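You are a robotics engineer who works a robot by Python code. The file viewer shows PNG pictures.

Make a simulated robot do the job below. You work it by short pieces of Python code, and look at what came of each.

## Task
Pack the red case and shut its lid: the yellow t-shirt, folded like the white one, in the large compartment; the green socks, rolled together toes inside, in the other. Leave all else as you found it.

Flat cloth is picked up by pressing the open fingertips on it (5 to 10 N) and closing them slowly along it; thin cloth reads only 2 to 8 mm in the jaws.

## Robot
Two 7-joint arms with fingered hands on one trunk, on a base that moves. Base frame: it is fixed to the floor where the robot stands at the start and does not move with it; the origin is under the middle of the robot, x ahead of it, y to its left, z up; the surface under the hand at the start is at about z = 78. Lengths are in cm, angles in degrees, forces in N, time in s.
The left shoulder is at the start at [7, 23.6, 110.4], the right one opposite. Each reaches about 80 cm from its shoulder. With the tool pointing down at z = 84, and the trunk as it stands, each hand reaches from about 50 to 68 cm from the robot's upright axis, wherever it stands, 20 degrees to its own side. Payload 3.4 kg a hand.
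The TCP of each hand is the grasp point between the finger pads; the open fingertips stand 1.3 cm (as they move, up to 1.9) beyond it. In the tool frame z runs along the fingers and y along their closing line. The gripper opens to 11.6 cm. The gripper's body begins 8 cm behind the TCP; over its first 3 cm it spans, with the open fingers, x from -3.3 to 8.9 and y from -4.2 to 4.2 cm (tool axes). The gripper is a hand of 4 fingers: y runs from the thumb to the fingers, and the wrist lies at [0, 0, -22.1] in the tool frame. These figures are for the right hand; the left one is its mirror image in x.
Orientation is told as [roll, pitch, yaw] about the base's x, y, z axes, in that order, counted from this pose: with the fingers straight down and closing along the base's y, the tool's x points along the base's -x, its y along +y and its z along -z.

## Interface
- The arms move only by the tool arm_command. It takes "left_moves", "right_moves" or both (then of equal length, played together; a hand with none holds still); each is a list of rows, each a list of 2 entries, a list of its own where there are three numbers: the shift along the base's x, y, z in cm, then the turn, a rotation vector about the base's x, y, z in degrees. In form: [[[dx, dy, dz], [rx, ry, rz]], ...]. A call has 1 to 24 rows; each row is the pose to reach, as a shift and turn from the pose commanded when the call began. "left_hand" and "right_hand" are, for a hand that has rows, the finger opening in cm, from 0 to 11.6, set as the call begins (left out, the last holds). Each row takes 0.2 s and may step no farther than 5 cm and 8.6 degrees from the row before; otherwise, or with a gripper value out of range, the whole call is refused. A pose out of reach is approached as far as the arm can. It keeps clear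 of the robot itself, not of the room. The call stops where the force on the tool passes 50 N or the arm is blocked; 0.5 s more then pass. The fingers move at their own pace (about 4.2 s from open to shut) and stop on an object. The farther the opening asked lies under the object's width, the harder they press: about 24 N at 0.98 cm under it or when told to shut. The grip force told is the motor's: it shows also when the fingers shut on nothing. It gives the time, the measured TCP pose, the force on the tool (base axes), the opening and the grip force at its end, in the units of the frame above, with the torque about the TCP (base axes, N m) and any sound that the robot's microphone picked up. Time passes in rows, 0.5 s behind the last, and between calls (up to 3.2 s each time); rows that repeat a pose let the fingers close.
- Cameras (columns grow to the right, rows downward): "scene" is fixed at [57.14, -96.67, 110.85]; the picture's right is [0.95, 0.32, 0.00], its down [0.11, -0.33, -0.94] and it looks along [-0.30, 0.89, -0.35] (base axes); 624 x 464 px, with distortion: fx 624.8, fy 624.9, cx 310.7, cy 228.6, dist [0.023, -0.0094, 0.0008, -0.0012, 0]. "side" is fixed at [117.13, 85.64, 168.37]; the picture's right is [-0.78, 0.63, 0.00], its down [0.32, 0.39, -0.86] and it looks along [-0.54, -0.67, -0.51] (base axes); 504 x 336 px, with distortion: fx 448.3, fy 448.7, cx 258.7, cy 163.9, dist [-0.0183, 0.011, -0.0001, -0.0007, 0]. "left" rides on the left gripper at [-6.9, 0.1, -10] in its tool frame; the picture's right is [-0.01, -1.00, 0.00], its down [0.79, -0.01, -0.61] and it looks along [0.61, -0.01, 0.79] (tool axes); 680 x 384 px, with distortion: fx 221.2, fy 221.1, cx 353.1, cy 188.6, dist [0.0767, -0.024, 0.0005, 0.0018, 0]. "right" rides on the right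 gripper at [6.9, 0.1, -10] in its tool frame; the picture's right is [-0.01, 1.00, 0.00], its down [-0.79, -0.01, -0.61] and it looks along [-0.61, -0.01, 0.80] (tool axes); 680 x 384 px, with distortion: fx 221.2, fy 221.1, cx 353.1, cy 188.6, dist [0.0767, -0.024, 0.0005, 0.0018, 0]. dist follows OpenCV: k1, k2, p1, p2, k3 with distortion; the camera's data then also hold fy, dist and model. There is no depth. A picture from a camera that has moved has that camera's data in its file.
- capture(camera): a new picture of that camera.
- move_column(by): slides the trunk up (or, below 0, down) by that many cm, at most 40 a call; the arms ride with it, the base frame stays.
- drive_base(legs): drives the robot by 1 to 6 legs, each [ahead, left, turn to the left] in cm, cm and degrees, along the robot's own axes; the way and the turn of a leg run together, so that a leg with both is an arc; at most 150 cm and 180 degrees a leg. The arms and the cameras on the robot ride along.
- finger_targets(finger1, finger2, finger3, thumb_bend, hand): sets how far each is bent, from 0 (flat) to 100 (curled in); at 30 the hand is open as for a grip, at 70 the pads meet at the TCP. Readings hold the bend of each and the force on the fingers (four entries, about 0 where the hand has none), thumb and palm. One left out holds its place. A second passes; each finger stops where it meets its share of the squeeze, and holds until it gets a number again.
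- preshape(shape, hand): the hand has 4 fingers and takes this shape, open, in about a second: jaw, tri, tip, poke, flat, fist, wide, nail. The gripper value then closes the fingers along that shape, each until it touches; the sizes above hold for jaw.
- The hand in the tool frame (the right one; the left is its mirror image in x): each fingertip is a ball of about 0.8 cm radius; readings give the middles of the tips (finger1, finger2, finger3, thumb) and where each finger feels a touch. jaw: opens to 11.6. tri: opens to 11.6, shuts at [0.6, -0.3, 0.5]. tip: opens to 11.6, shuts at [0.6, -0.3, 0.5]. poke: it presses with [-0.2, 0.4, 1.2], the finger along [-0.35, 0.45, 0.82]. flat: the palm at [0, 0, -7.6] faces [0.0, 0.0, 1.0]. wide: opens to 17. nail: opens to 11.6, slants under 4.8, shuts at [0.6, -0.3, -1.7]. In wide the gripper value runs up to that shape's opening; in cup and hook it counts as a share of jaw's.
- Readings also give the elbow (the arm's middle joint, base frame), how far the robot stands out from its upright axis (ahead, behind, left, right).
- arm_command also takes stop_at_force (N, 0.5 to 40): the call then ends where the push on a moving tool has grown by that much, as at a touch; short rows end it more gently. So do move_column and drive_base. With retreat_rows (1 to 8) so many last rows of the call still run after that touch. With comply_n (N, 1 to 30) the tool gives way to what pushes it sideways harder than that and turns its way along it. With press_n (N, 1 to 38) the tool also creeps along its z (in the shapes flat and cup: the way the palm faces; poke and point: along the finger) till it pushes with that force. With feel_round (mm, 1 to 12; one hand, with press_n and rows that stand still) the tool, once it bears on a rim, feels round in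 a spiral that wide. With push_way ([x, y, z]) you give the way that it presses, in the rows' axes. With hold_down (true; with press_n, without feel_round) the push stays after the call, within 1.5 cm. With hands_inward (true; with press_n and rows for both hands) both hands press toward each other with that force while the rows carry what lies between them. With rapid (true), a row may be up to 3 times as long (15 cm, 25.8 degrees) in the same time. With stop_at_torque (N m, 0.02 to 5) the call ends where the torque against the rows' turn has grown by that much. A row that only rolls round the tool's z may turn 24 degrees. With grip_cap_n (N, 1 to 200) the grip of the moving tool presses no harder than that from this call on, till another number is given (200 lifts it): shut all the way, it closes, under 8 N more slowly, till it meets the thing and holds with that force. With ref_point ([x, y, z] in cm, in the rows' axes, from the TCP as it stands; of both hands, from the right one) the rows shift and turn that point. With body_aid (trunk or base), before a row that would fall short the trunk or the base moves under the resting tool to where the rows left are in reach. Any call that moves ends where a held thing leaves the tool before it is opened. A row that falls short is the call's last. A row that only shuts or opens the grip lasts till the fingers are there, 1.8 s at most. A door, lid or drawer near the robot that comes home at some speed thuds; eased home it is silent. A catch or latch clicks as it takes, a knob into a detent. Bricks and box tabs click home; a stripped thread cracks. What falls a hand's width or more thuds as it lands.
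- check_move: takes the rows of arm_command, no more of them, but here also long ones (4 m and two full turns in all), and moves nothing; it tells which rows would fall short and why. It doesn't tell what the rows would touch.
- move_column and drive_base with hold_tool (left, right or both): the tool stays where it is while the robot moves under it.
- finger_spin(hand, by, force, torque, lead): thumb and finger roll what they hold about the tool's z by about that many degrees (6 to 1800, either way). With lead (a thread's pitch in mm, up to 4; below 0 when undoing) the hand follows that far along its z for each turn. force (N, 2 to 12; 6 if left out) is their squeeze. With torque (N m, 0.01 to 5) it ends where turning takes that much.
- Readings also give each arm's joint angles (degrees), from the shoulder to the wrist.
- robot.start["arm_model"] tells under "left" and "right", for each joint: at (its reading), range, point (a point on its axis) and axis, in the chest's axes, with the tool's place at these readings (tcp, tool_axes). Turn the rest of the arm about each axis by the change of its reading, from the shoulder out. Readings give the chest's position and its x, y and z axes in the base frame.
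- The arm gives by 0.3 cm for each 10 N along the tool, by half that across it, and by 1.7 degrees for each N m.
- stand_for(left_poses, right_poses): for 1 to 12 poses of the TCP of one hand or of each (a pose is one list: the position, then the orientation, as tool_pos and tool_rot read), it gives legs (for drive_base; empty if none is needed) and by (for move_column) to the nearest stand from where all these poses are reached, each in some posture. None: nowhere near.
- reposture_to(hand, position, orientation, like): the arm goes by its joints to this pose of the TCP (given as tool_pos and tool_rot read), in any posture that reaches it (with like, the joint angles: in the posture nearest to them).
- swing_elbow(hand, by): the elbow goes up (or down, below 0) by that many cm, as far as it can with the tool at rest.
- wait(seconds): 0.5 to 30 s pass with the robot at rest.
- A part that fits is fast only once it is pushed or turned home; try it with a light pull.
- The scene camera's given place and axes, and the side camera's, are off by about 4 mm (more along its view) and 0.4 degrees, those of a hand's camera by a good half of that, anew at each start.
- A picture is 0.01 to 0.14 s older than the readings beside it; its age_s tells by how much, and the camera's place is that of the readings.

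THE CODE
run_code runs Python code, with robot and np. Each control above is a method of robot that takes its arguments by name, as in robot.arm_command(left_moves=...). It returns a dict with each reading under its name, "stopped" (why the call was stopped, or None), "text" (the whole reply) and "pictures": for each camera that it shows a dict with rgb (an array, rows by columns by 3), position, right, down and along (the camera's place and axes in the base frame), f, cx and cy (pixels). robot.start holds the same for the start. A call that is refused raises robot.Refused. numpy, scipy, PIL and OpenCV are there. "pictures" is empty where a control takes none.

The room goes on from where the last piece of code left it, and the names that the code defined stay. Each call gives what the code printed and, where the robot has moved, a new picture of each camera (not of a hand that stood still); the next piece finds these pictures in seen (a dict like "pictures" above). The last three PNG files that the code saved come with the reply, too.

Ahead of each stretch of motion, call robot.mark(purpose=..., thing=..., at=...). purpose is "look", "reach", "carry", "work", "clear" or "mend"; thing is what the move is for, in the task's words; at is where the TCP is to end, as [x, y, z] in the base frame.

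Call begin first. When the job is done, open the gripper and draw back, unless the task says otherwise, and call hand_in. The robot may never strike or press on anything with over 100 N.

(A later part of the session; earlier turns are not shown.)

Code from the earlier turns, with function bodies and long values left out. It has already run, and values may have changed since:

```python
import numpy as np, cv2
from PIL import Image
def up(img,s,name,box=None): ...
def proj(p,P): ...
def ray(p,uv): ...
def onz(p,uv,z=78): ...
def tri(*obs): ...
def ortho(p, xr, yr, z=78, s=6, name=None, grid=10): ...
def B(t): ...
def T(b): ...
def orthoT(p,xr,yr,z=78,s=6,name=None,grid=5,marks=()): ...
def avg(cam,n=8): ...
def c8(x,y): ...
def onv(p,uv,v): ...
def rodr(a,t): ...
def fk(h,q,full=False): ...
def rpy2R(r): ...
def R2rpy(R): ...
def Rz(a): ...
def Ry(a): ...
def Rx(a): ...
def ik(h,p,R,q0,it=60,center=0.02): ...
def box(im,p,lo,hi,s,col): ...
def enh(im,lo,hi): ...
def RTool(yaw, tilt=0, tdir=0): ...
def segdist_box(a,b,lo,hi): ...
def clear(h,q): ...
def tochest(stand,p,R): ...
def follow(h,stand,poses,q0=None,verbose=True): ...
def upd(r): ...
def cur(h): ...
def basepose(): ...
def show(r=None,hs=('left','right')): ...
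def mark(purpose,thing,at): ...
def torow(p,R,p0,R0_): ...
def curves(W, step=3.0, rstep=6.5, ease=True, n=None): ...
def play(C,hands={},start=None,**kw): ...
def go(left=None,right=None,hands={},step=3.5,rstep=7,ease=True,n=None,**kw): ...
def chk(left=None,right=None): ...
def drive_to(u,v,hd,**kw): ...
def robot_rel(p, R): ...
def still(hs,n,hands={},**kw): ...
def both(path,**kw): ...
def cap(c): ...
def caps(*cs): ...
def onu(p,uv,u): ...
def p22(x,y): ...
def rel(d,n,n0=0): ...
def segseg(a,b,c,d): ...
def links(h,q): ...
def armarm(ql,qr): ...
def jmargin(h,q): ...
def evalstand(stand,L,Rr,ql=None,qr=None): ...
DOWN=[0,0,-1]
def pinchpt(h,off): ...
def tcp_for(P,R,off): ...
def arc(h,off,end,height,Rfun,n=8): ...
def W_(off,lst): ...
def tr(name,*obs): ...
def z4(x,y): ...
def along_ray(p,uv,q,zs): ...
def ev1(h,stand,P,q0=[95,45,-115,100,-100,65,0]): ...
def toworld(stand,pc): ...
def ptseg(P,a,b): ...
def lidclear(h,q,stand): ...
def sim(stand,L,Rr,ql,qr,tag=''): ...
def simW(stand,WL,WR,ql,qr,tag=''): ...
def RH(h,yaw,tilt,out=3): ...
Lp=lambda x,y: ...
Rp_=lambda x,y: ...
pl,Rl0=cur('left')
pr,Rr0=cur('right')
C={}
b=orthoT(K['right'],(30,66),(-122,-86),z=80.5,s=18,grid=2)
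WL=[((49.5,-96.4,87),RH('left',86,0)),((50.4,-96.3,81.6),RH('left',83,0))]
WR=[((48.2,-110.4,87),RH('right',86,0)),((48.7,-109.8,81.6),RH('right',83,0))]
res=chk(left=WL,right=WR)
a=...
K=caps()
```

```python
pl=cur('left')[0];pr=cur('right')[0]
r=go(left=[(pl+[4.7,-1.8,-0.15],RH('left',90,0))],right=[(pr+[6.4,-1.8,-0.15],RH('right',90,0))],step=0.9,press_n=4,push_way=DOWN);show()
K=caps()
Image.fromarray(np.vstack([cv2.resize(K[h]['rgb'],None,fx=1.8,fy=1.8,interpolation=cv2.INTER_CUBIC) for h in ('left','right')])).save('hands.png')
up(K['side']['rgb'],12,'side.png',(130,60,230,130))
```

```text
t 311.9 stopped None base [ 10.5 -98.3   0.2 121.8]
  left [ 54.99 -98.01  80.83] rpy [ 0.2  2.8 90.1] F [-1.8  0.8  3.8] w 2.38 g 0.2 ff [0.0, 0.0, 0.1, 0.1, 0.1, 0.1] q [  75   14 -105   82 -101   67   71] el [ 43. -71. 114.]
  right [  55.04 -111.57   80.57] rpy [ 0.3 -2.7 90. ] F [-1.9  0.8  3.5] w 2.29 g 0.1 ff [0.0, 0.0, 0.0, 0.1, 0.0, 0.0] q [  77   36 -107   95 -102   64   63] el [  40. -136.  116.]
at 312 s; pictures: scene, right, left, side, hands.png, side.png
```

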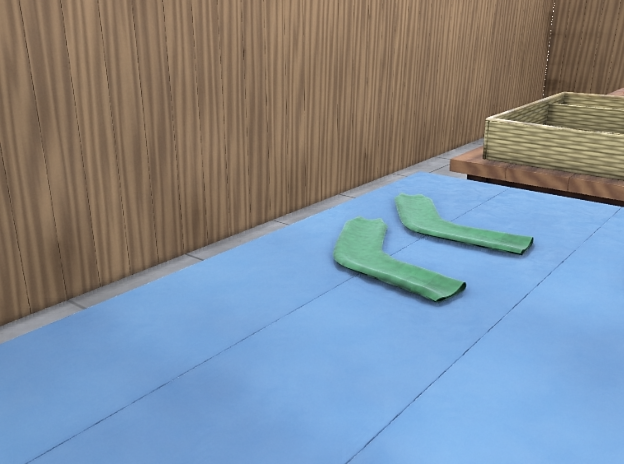

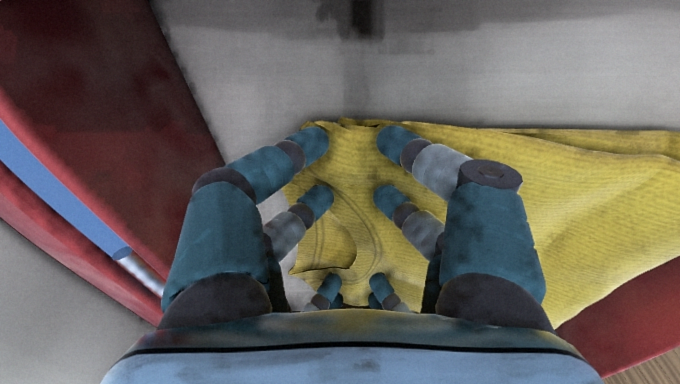

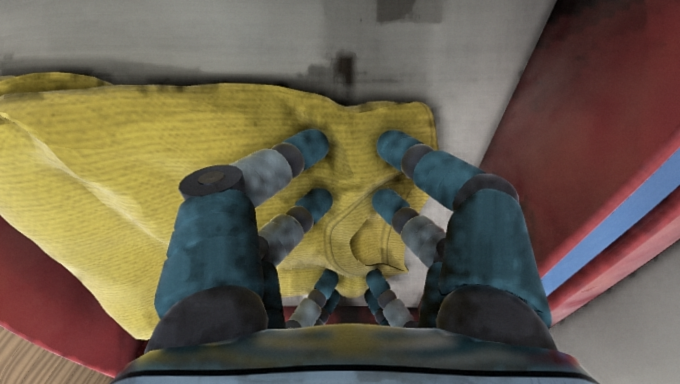

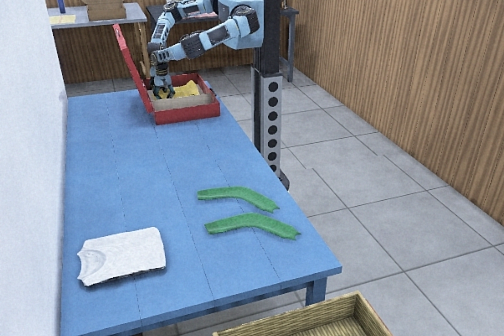

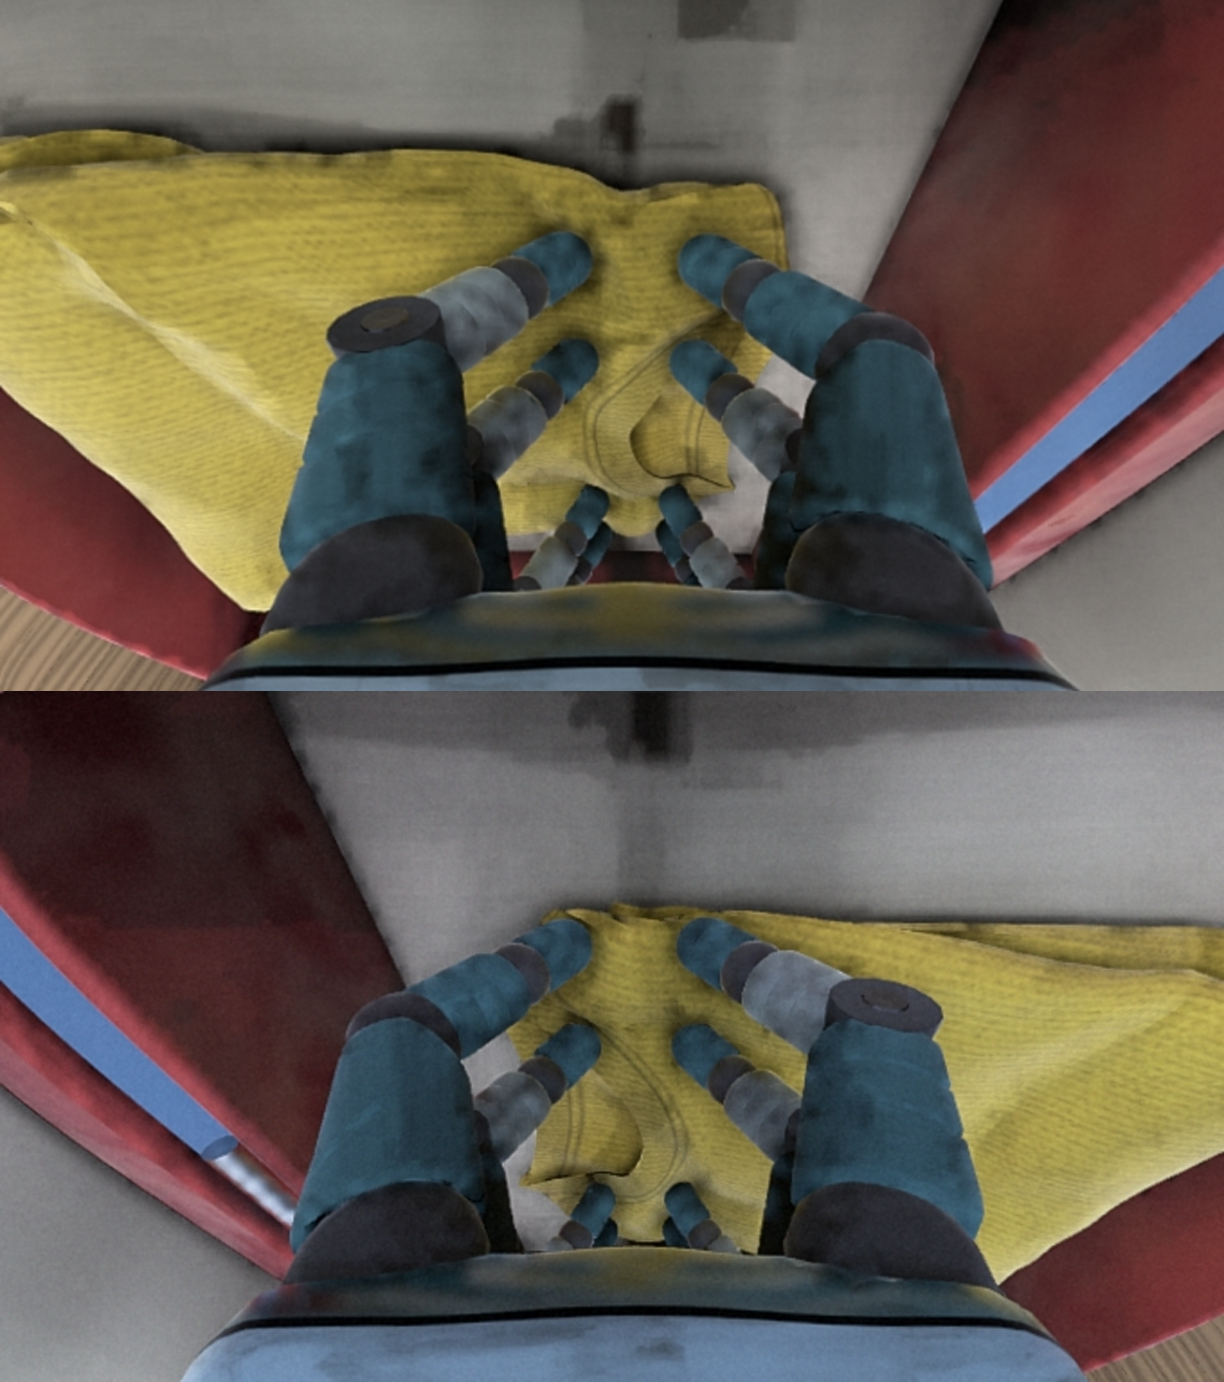

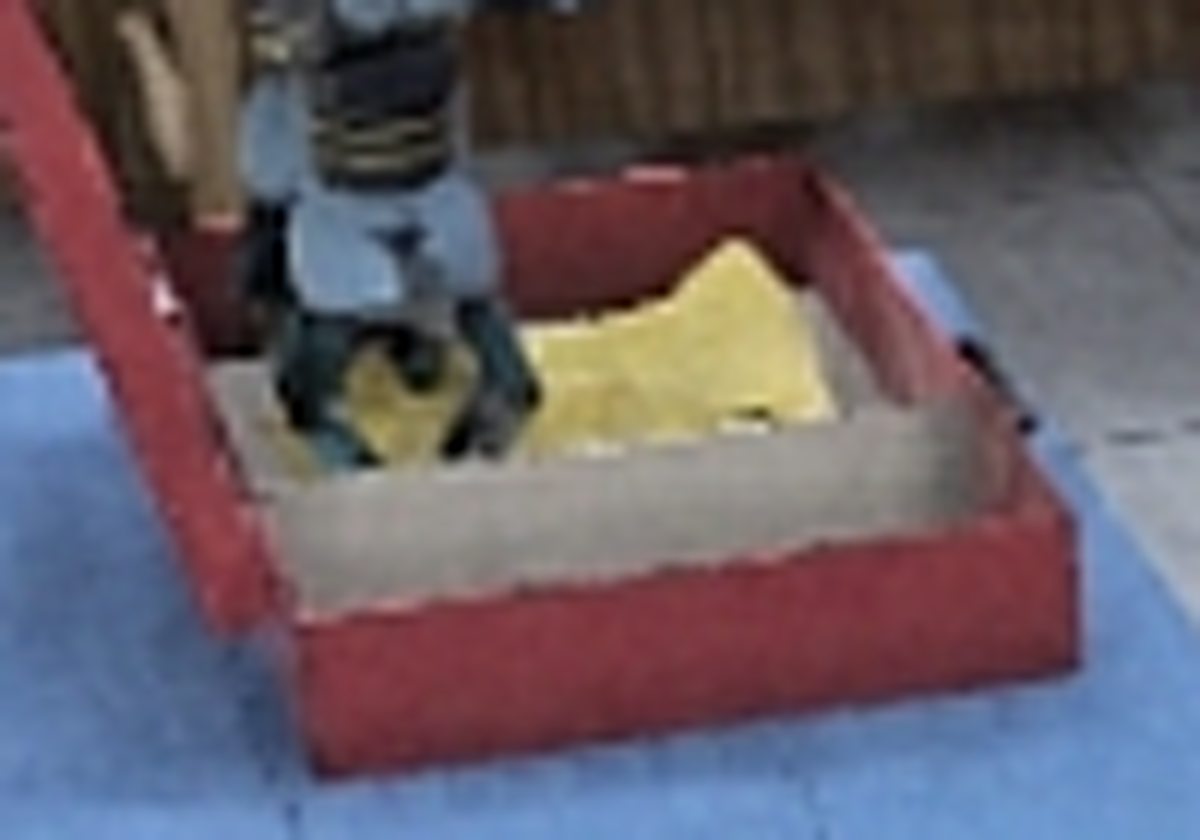

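```python
pr=cur('right')[0]
WR=[(pr+[-0.3,-0.2,4],RH('right',90,0)),((49,-112,90),RH('right',90,0)),((43,-111.5,90.5),RH('right',90,0))]
mark('mend','fold corner of the yellow t-shirt',(39,-110.5,81.5))
r=go(right=WR,hands={'right':1.5});show()
K=caps('right','side')
up(K['right']['rgb'],2,'hands.png')
up(K['side']['rgb'],12,'side.png',(130,60,230,130))
_=orthoT(K['right'],(30,66),(-122,-86),z=81,s=25,grid=2,name='or.png')
```

```text
STOPPED stopped in row 4 (right hand): the held thing left the tool; the commanded pose is now the measured one
t 314.3 stopped stopped in row 4 (right hand): the held thing left the tool; the commanded pose is now the measured one base [ 10.5 -98.3   0.2 121.7]
  left [ 55.06 -98.    80.89] rpy [ 0.4  2.8 90.1] F [-1.   0.8  2.7] w 2.39 g 0.0 ff [0.0, 0.0, 0.0, 0.0, 0.1, 0.0] q [  75   14 -105   82 -101   67   71] el [ 43. -71. 114.]
  right [  52.77 -111.98   87.49] rpy [-0.1 -3.  90. ] F [ 0.2  0.2 -0.3] w 1.56 g 0.0 ff [0.1, 0.0, 0.0, 0.1, 0.0, 0.0] q [  83   44 -104  109 -100   71   68] el [  39. -139.  119.]
at 314 s; pictures: scene, right, side, hands.png, side.png, or.png
```

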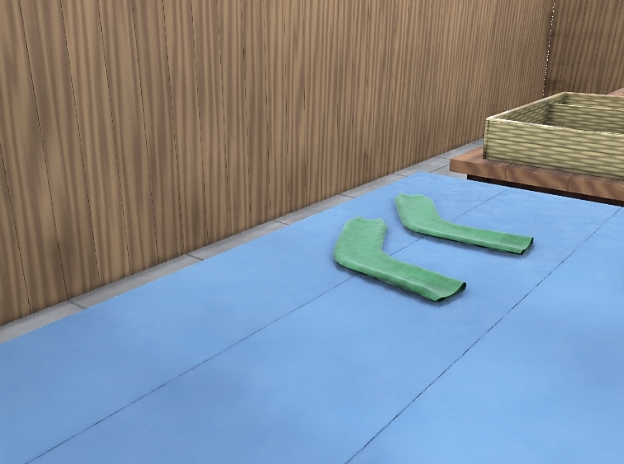

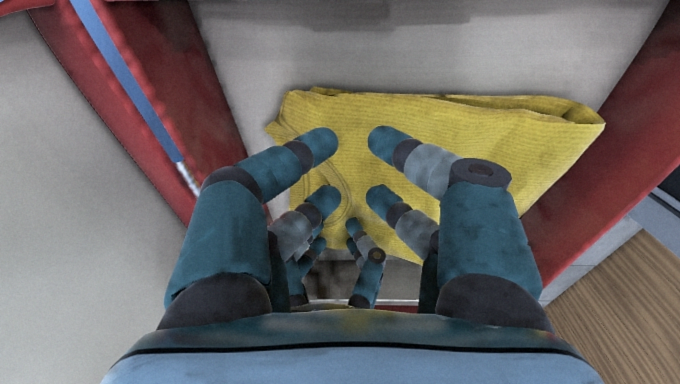

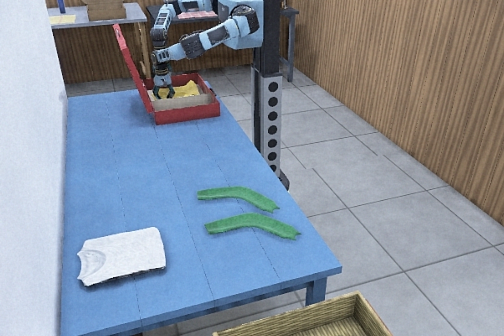

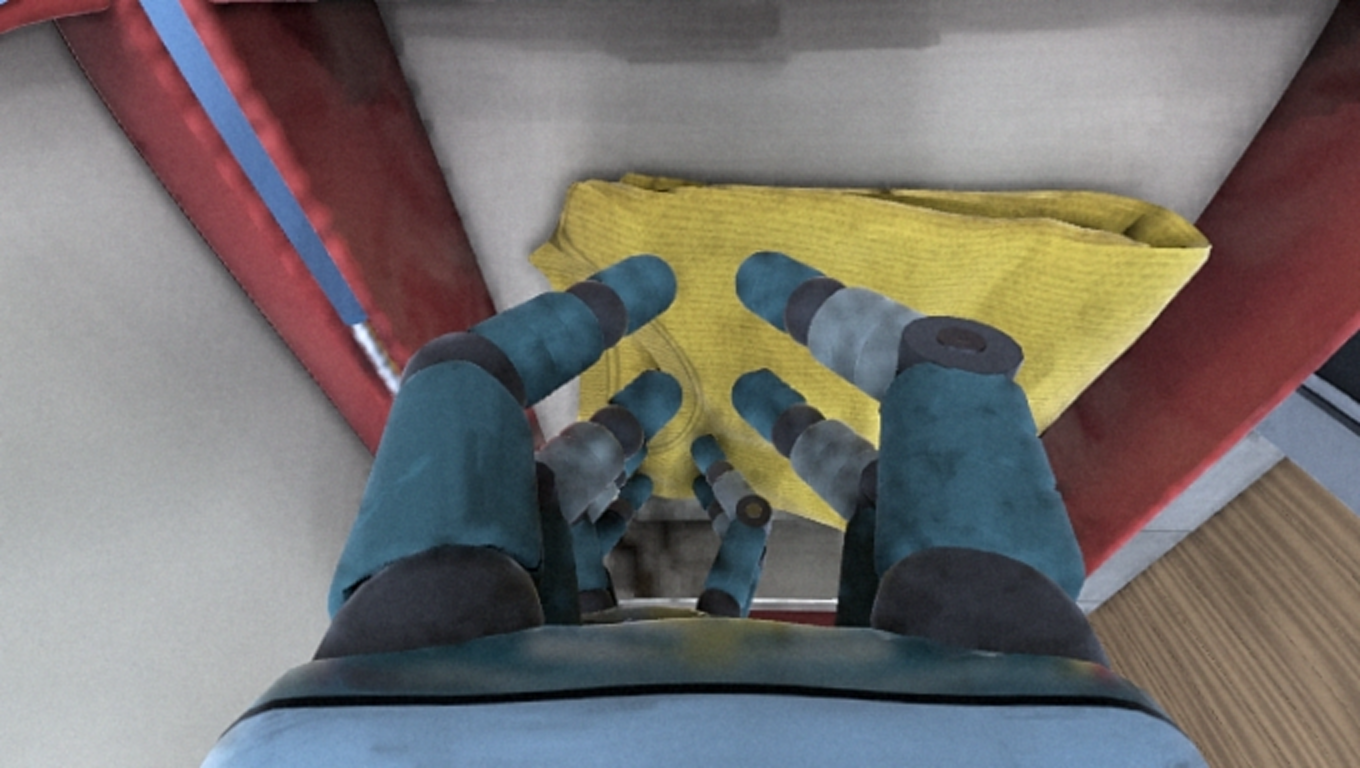

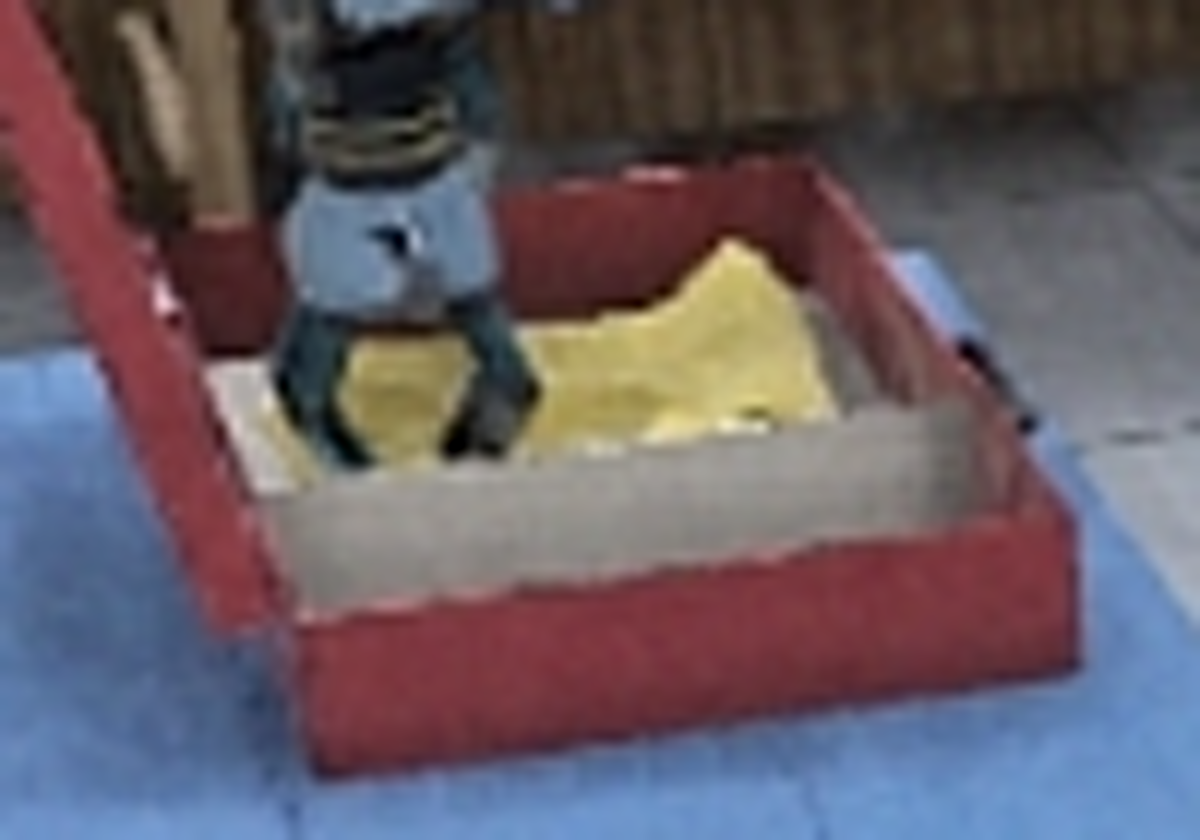

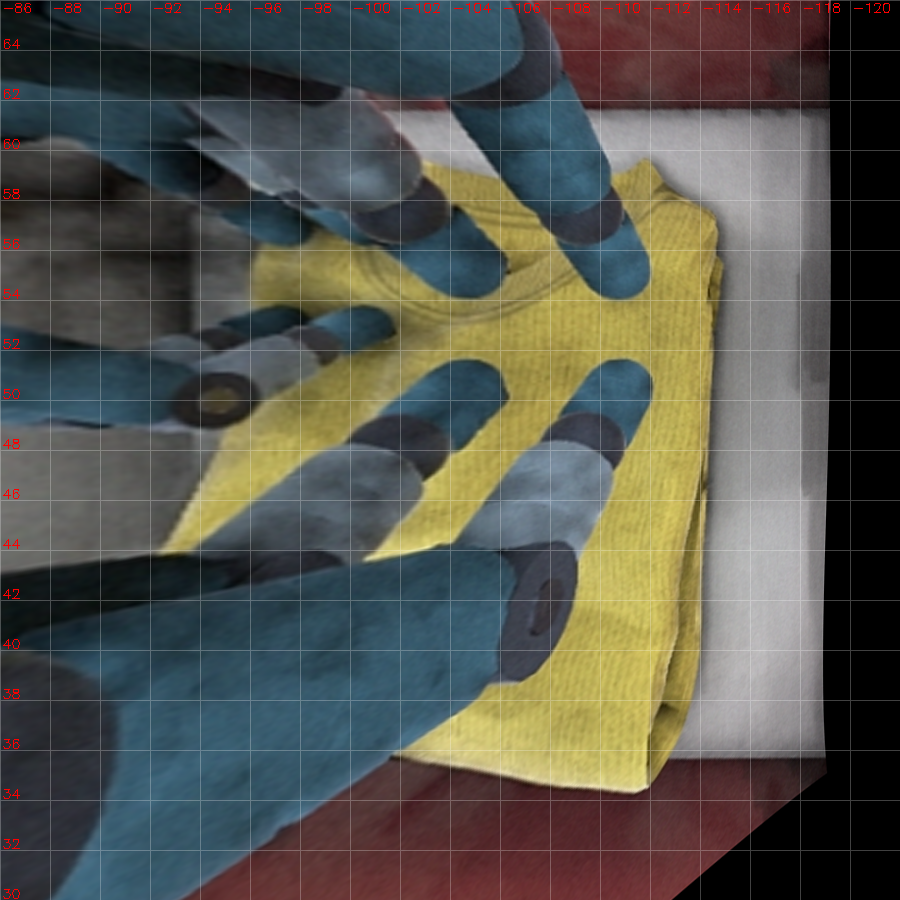

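```python
c=tr('corner',(K['right'],(604,124)),(K['side'],(191.0,79.8)))
print(T(onz(K['right'],(545,97),79.2)))
WR=[((45.5,-111,88),RH('right',90,0)),((42,-110.5,86.3),RH('right',90,0)),((40.6,-110.6,84),RH('right',90,0)),((39.7,-110.8,81.7),RH('right',90,0))]
res=chk(right=WR)
if 'every row' in res['text']:
    r=go(right=WR,step=2.0);show(hs=('right',))
K=caps('right','side')
up(K['right']['rgb'],2,'hands.png')
up(K['side']['rgb'],12,'side.png',(130,60,230,130))
```

```text
corner [  38.3 -113.4   84.3] [0.07, 0.07]
[[  38.24228909 -113.24746533   79.2       ]]
every row is in reach
right fingertips at the last pose, as now bent (base frame): [[-1.8, -118.9, 81.1], [-0.5, -115.4, 81.4], [2.3, -116.4, 81.4], [1.1, -119.9, 81.2]]
t 317.0 stopped None base [ 10.5 -98.3   0.2 121.7]
  right [  39.69 -110.77   81.76] rpy [-0.1 -3.  90. ] F [-0.1  0.4  0.3] w 1.56 g 0.1 ff [0.1, 0.0, 0.1, 0.0, 0.1, 0.1] q [  74   47 -113  129 -122   68   90] el [  37. -140.  115.]
at 317 s; pictures: scene, right, side, hands.png, side.png
```

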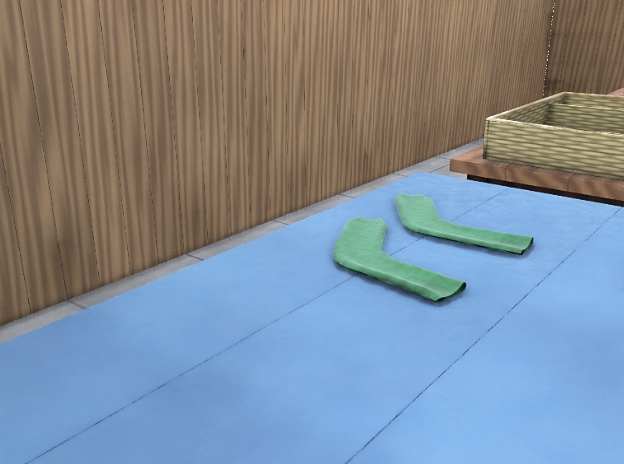

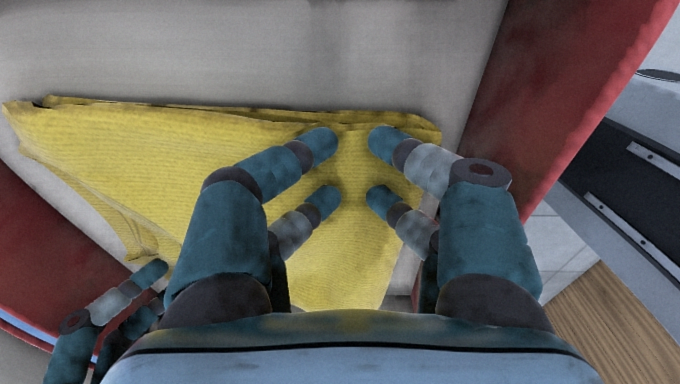

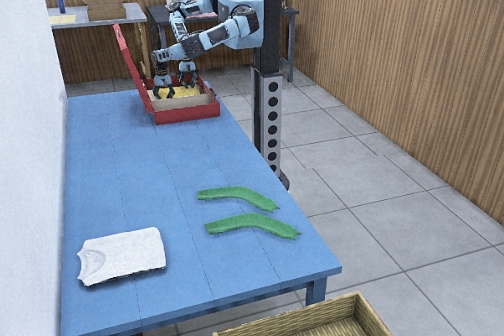

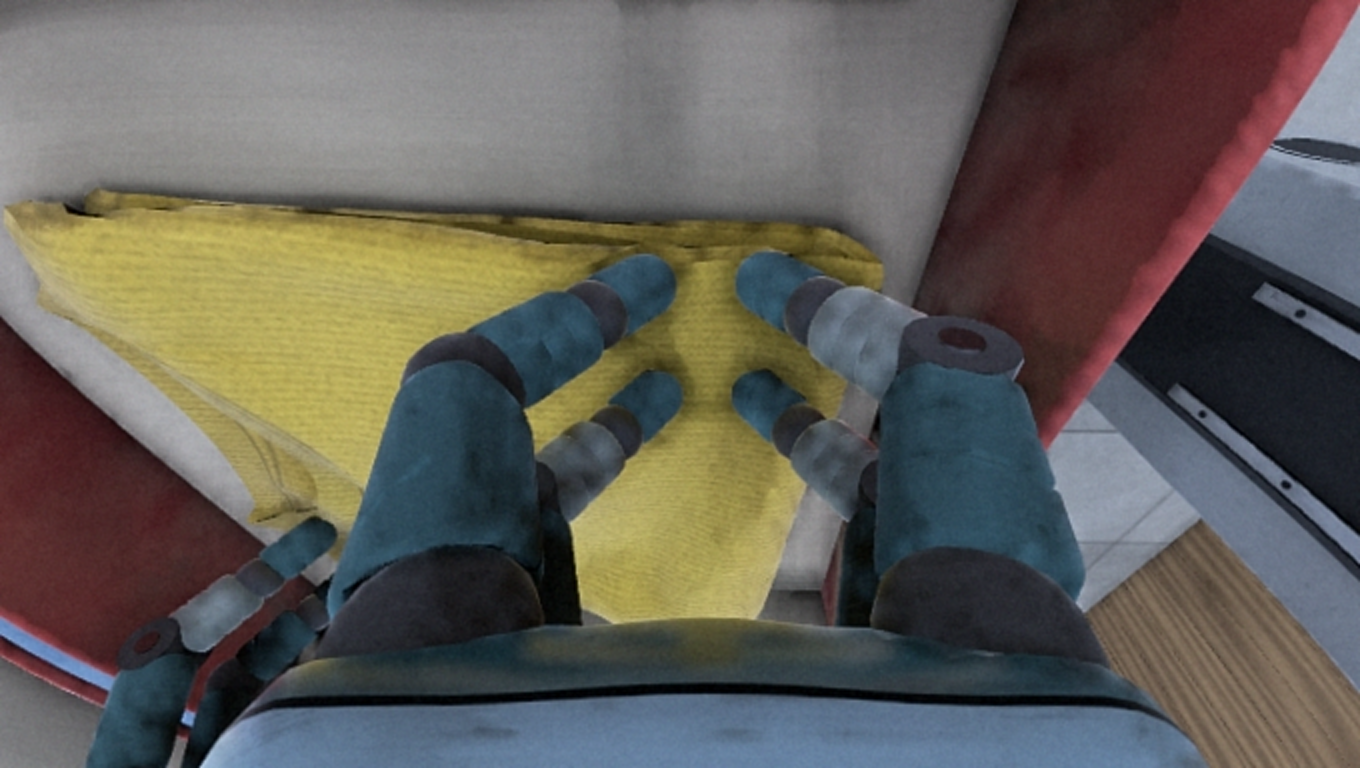

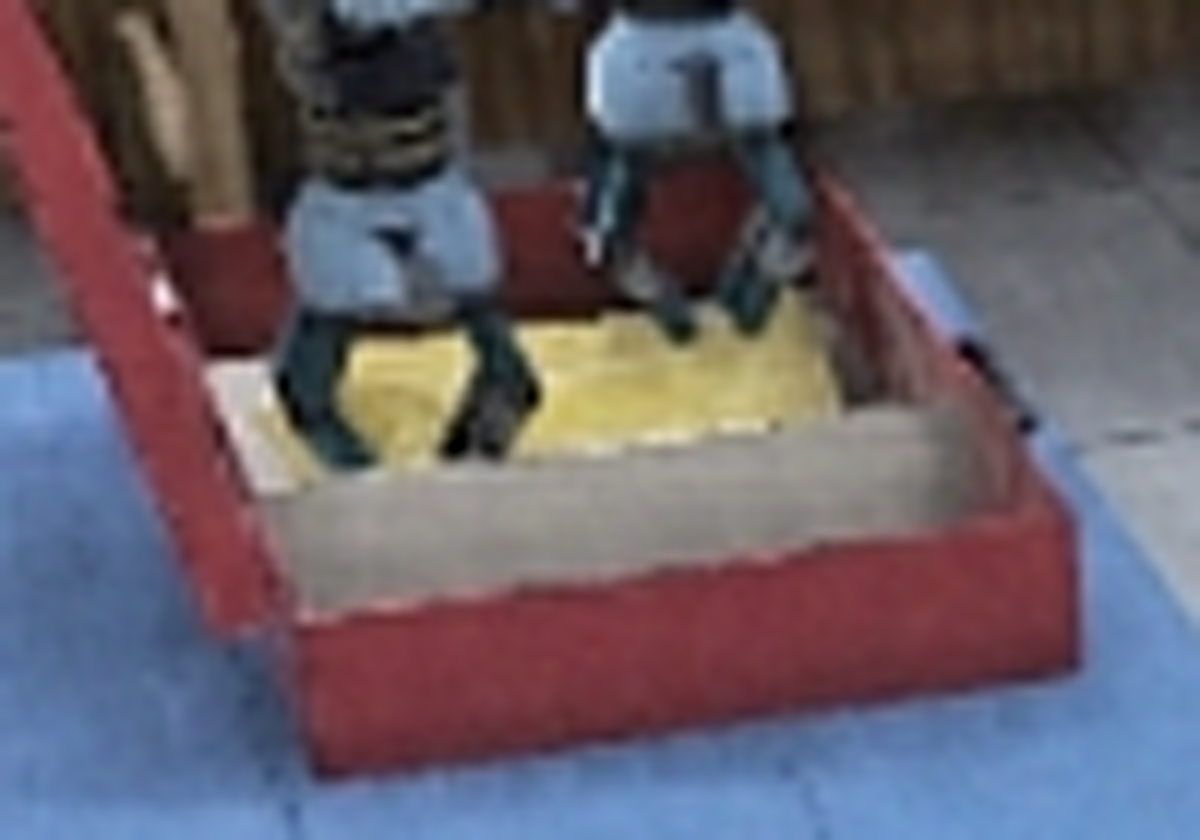

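```python
pr=cur('right')[0];pl=cur('left')[0]
r=go(right=[(pr+[-0.2,0,-0.75],RH('right',90,0))],n=3);show(hs=('right',))
mark('clear','yellow t-shirt',(47,-115,98))
WR=[(pr+[0.3,0,4],RH('right',90,0)),((43,-112,92),RH('right',90,0,0)),((47,-115,98),RH('right',90,0,0))]
WL=[(pl+[-0.3,0,4],RH('left',90,0)),((52,-96.5,92),RH('left',90,0,0)),((47,-93,98),RH('left',90,0,0))]
r=go(left=WL,right=WR,hands={'left':4.0,'right':4.0},step=3);show()
K=caps()
a=orthoT(K['left'],(30,66),(-122,-86),z=80.5,s=18,grid=2);b=orthoT(K['right'],(30,66),(-122,-86),z=80.5,s=18,grid=2)
Image.fromarray(np.hstack([a,b])).save('or.png')
Image.fromarray(np.vstack([cv2.resize(K[h]['rgb'],None,fx=1.8,fy=1.8,interpolation=cv2.INTER_CUBIC) for h in ('left','right')])).save('hands.png')
up(K['side']['rgb'],12,'side.png',(130,60,230,130))
```

```text
t 318.2 stopped None base [ 10.5 -98.3   0.2 121.7]
  right [  39.47 -110.76   81.06] rpy [-0.1 -3.  90. ] F [ 1.2 -0.4  2.7] w 1.53 g 0.0 ff [0.0, 0.0, 0.0, 0.0, 0.1, 0.1] q [  73   46 -114  128 -123   68   90] el [  37. -140.  115.]
t 320.7 stopped None base [ 10.5 -98.3   0.2 122. ]
  left [ 47.01 -93.03  97.9 ] rpy [ 0.   0.2 90.2] F [ 0.8 -0.2 -0.6] w 4.02 g 0.1 ff [0.0, 0.1, 0.0, 0.0, 0.1, 0.0] q [ 92  32 -96 118 -91  85  87] el [ 42. -63. 123.]
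  right [  47.07 -115.01   97.94] rpy [ 0.  -0.1 90. ] F [-0.2  0.  -0.7] w 4.02 g 0.1 ff [0.0, 0.0, 0.0, 0.0, 0.0, 0.0] q [ 94  56 -97 129 -91  85  73] el [  35. -143.  123.]
at 321 s; pictures: scene, right, left, side, or.png, hands.png, side.png
```

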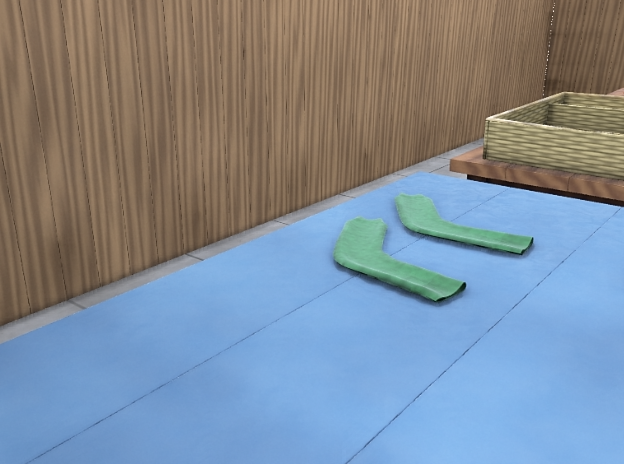

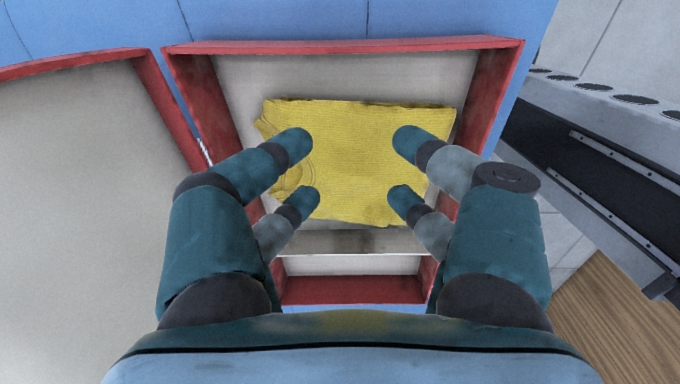

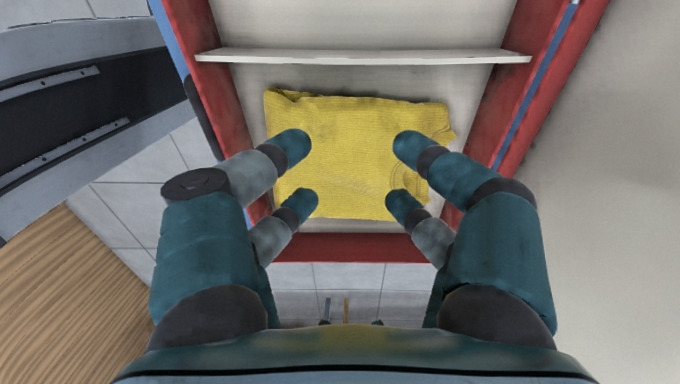

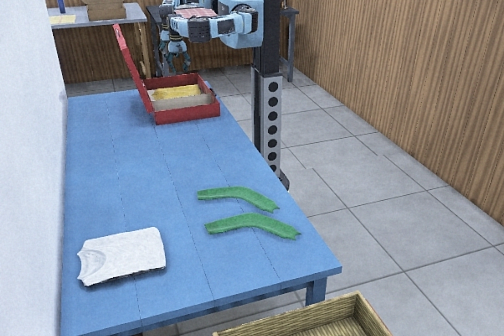

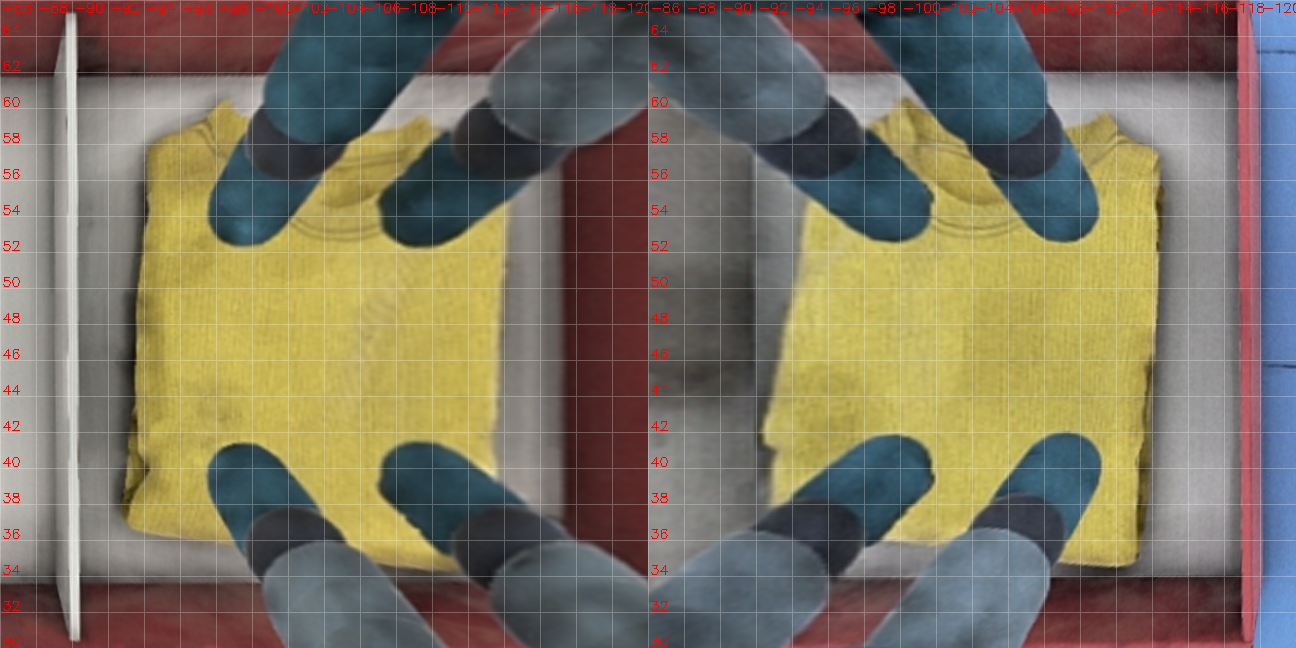

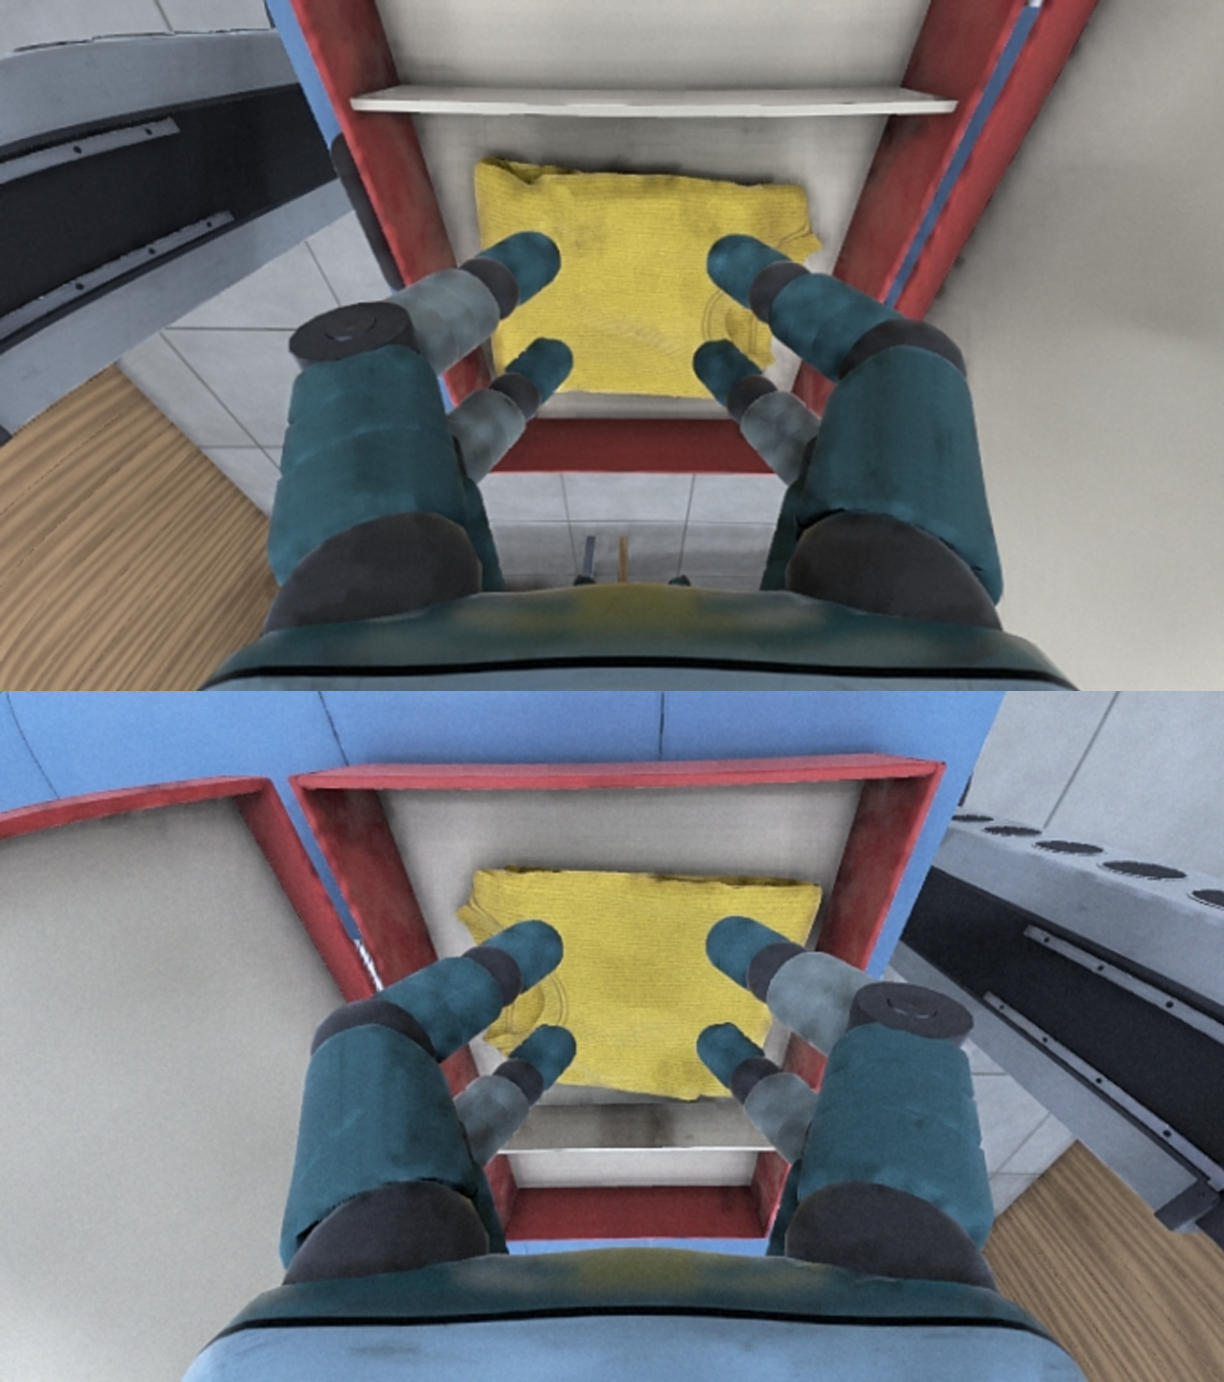

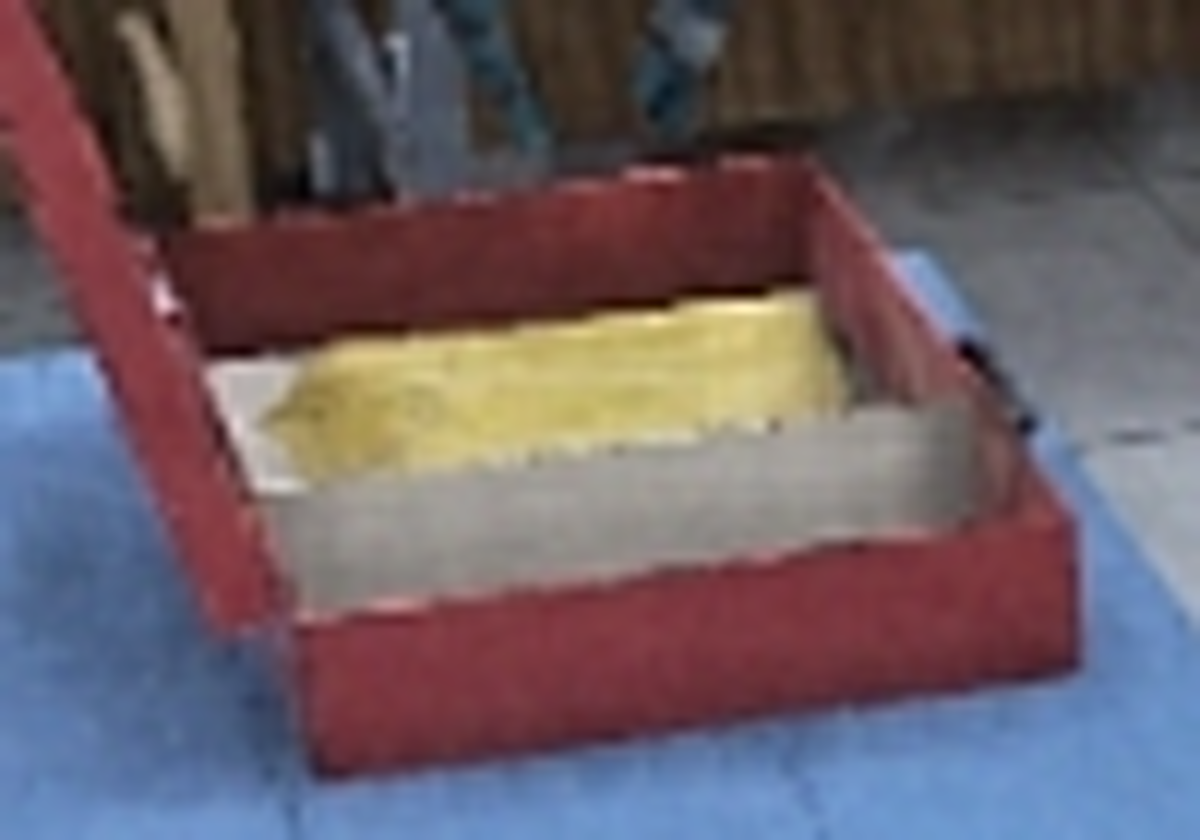

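```python
mark('reach','green socks',(45,-3,98))
r=drive_to(5,0,20);show()
K=caps()
a=orthoT(K['left'],(26,66),(-20,30),z=78.8,s=14,grid=2);b=orthoT(K['right'],(26,66),(-20,30),z=78.8,s=14,grid=2)
Image.fromarray(np.hstack([a,b])).save('or.png')
Image.fromarray(np.vstack([cv2.resize(K[h]['rgb'],None,fx=1.8,fy=1.8,interpolation=cv2.INTER_CUBIC) for h in ('left','right')])).save('hands.png')
up(K['scene']['rgb'],6,'scene.png',(320,180,550,320))
```

```text
t 326.1 stopped None base [  5.5  -0.9  19.6 122. ]
  left [38.11 16.46 97.92] rpy [1.000e-01 1.000e-01 1.098e+02] F [ 0.7 -0.2  0. ] w 4.02 g 0.1 ff [0.0, 0.1, 0.0, 0.0, 0.1, 0.0] q [ 92  32 -96 118 -90  85  87] el [ 23.  43. 123.]
  right [45.51 -4.24 97.88] rpy [ 0.000e+00 -1.000e-01  1.096e+02] F [-0.1  0.5  0.3] w 4.02 g 0.1 ff [0.0, 0.1, 0.1, 0.0, 0.1, 0.0] q [ 94  56 -98 129 -92  85  73] el [ 44. -35. 123.]
at 326 s; pictures: scene, right, left, side, or.png, hands.png, scene.png
```

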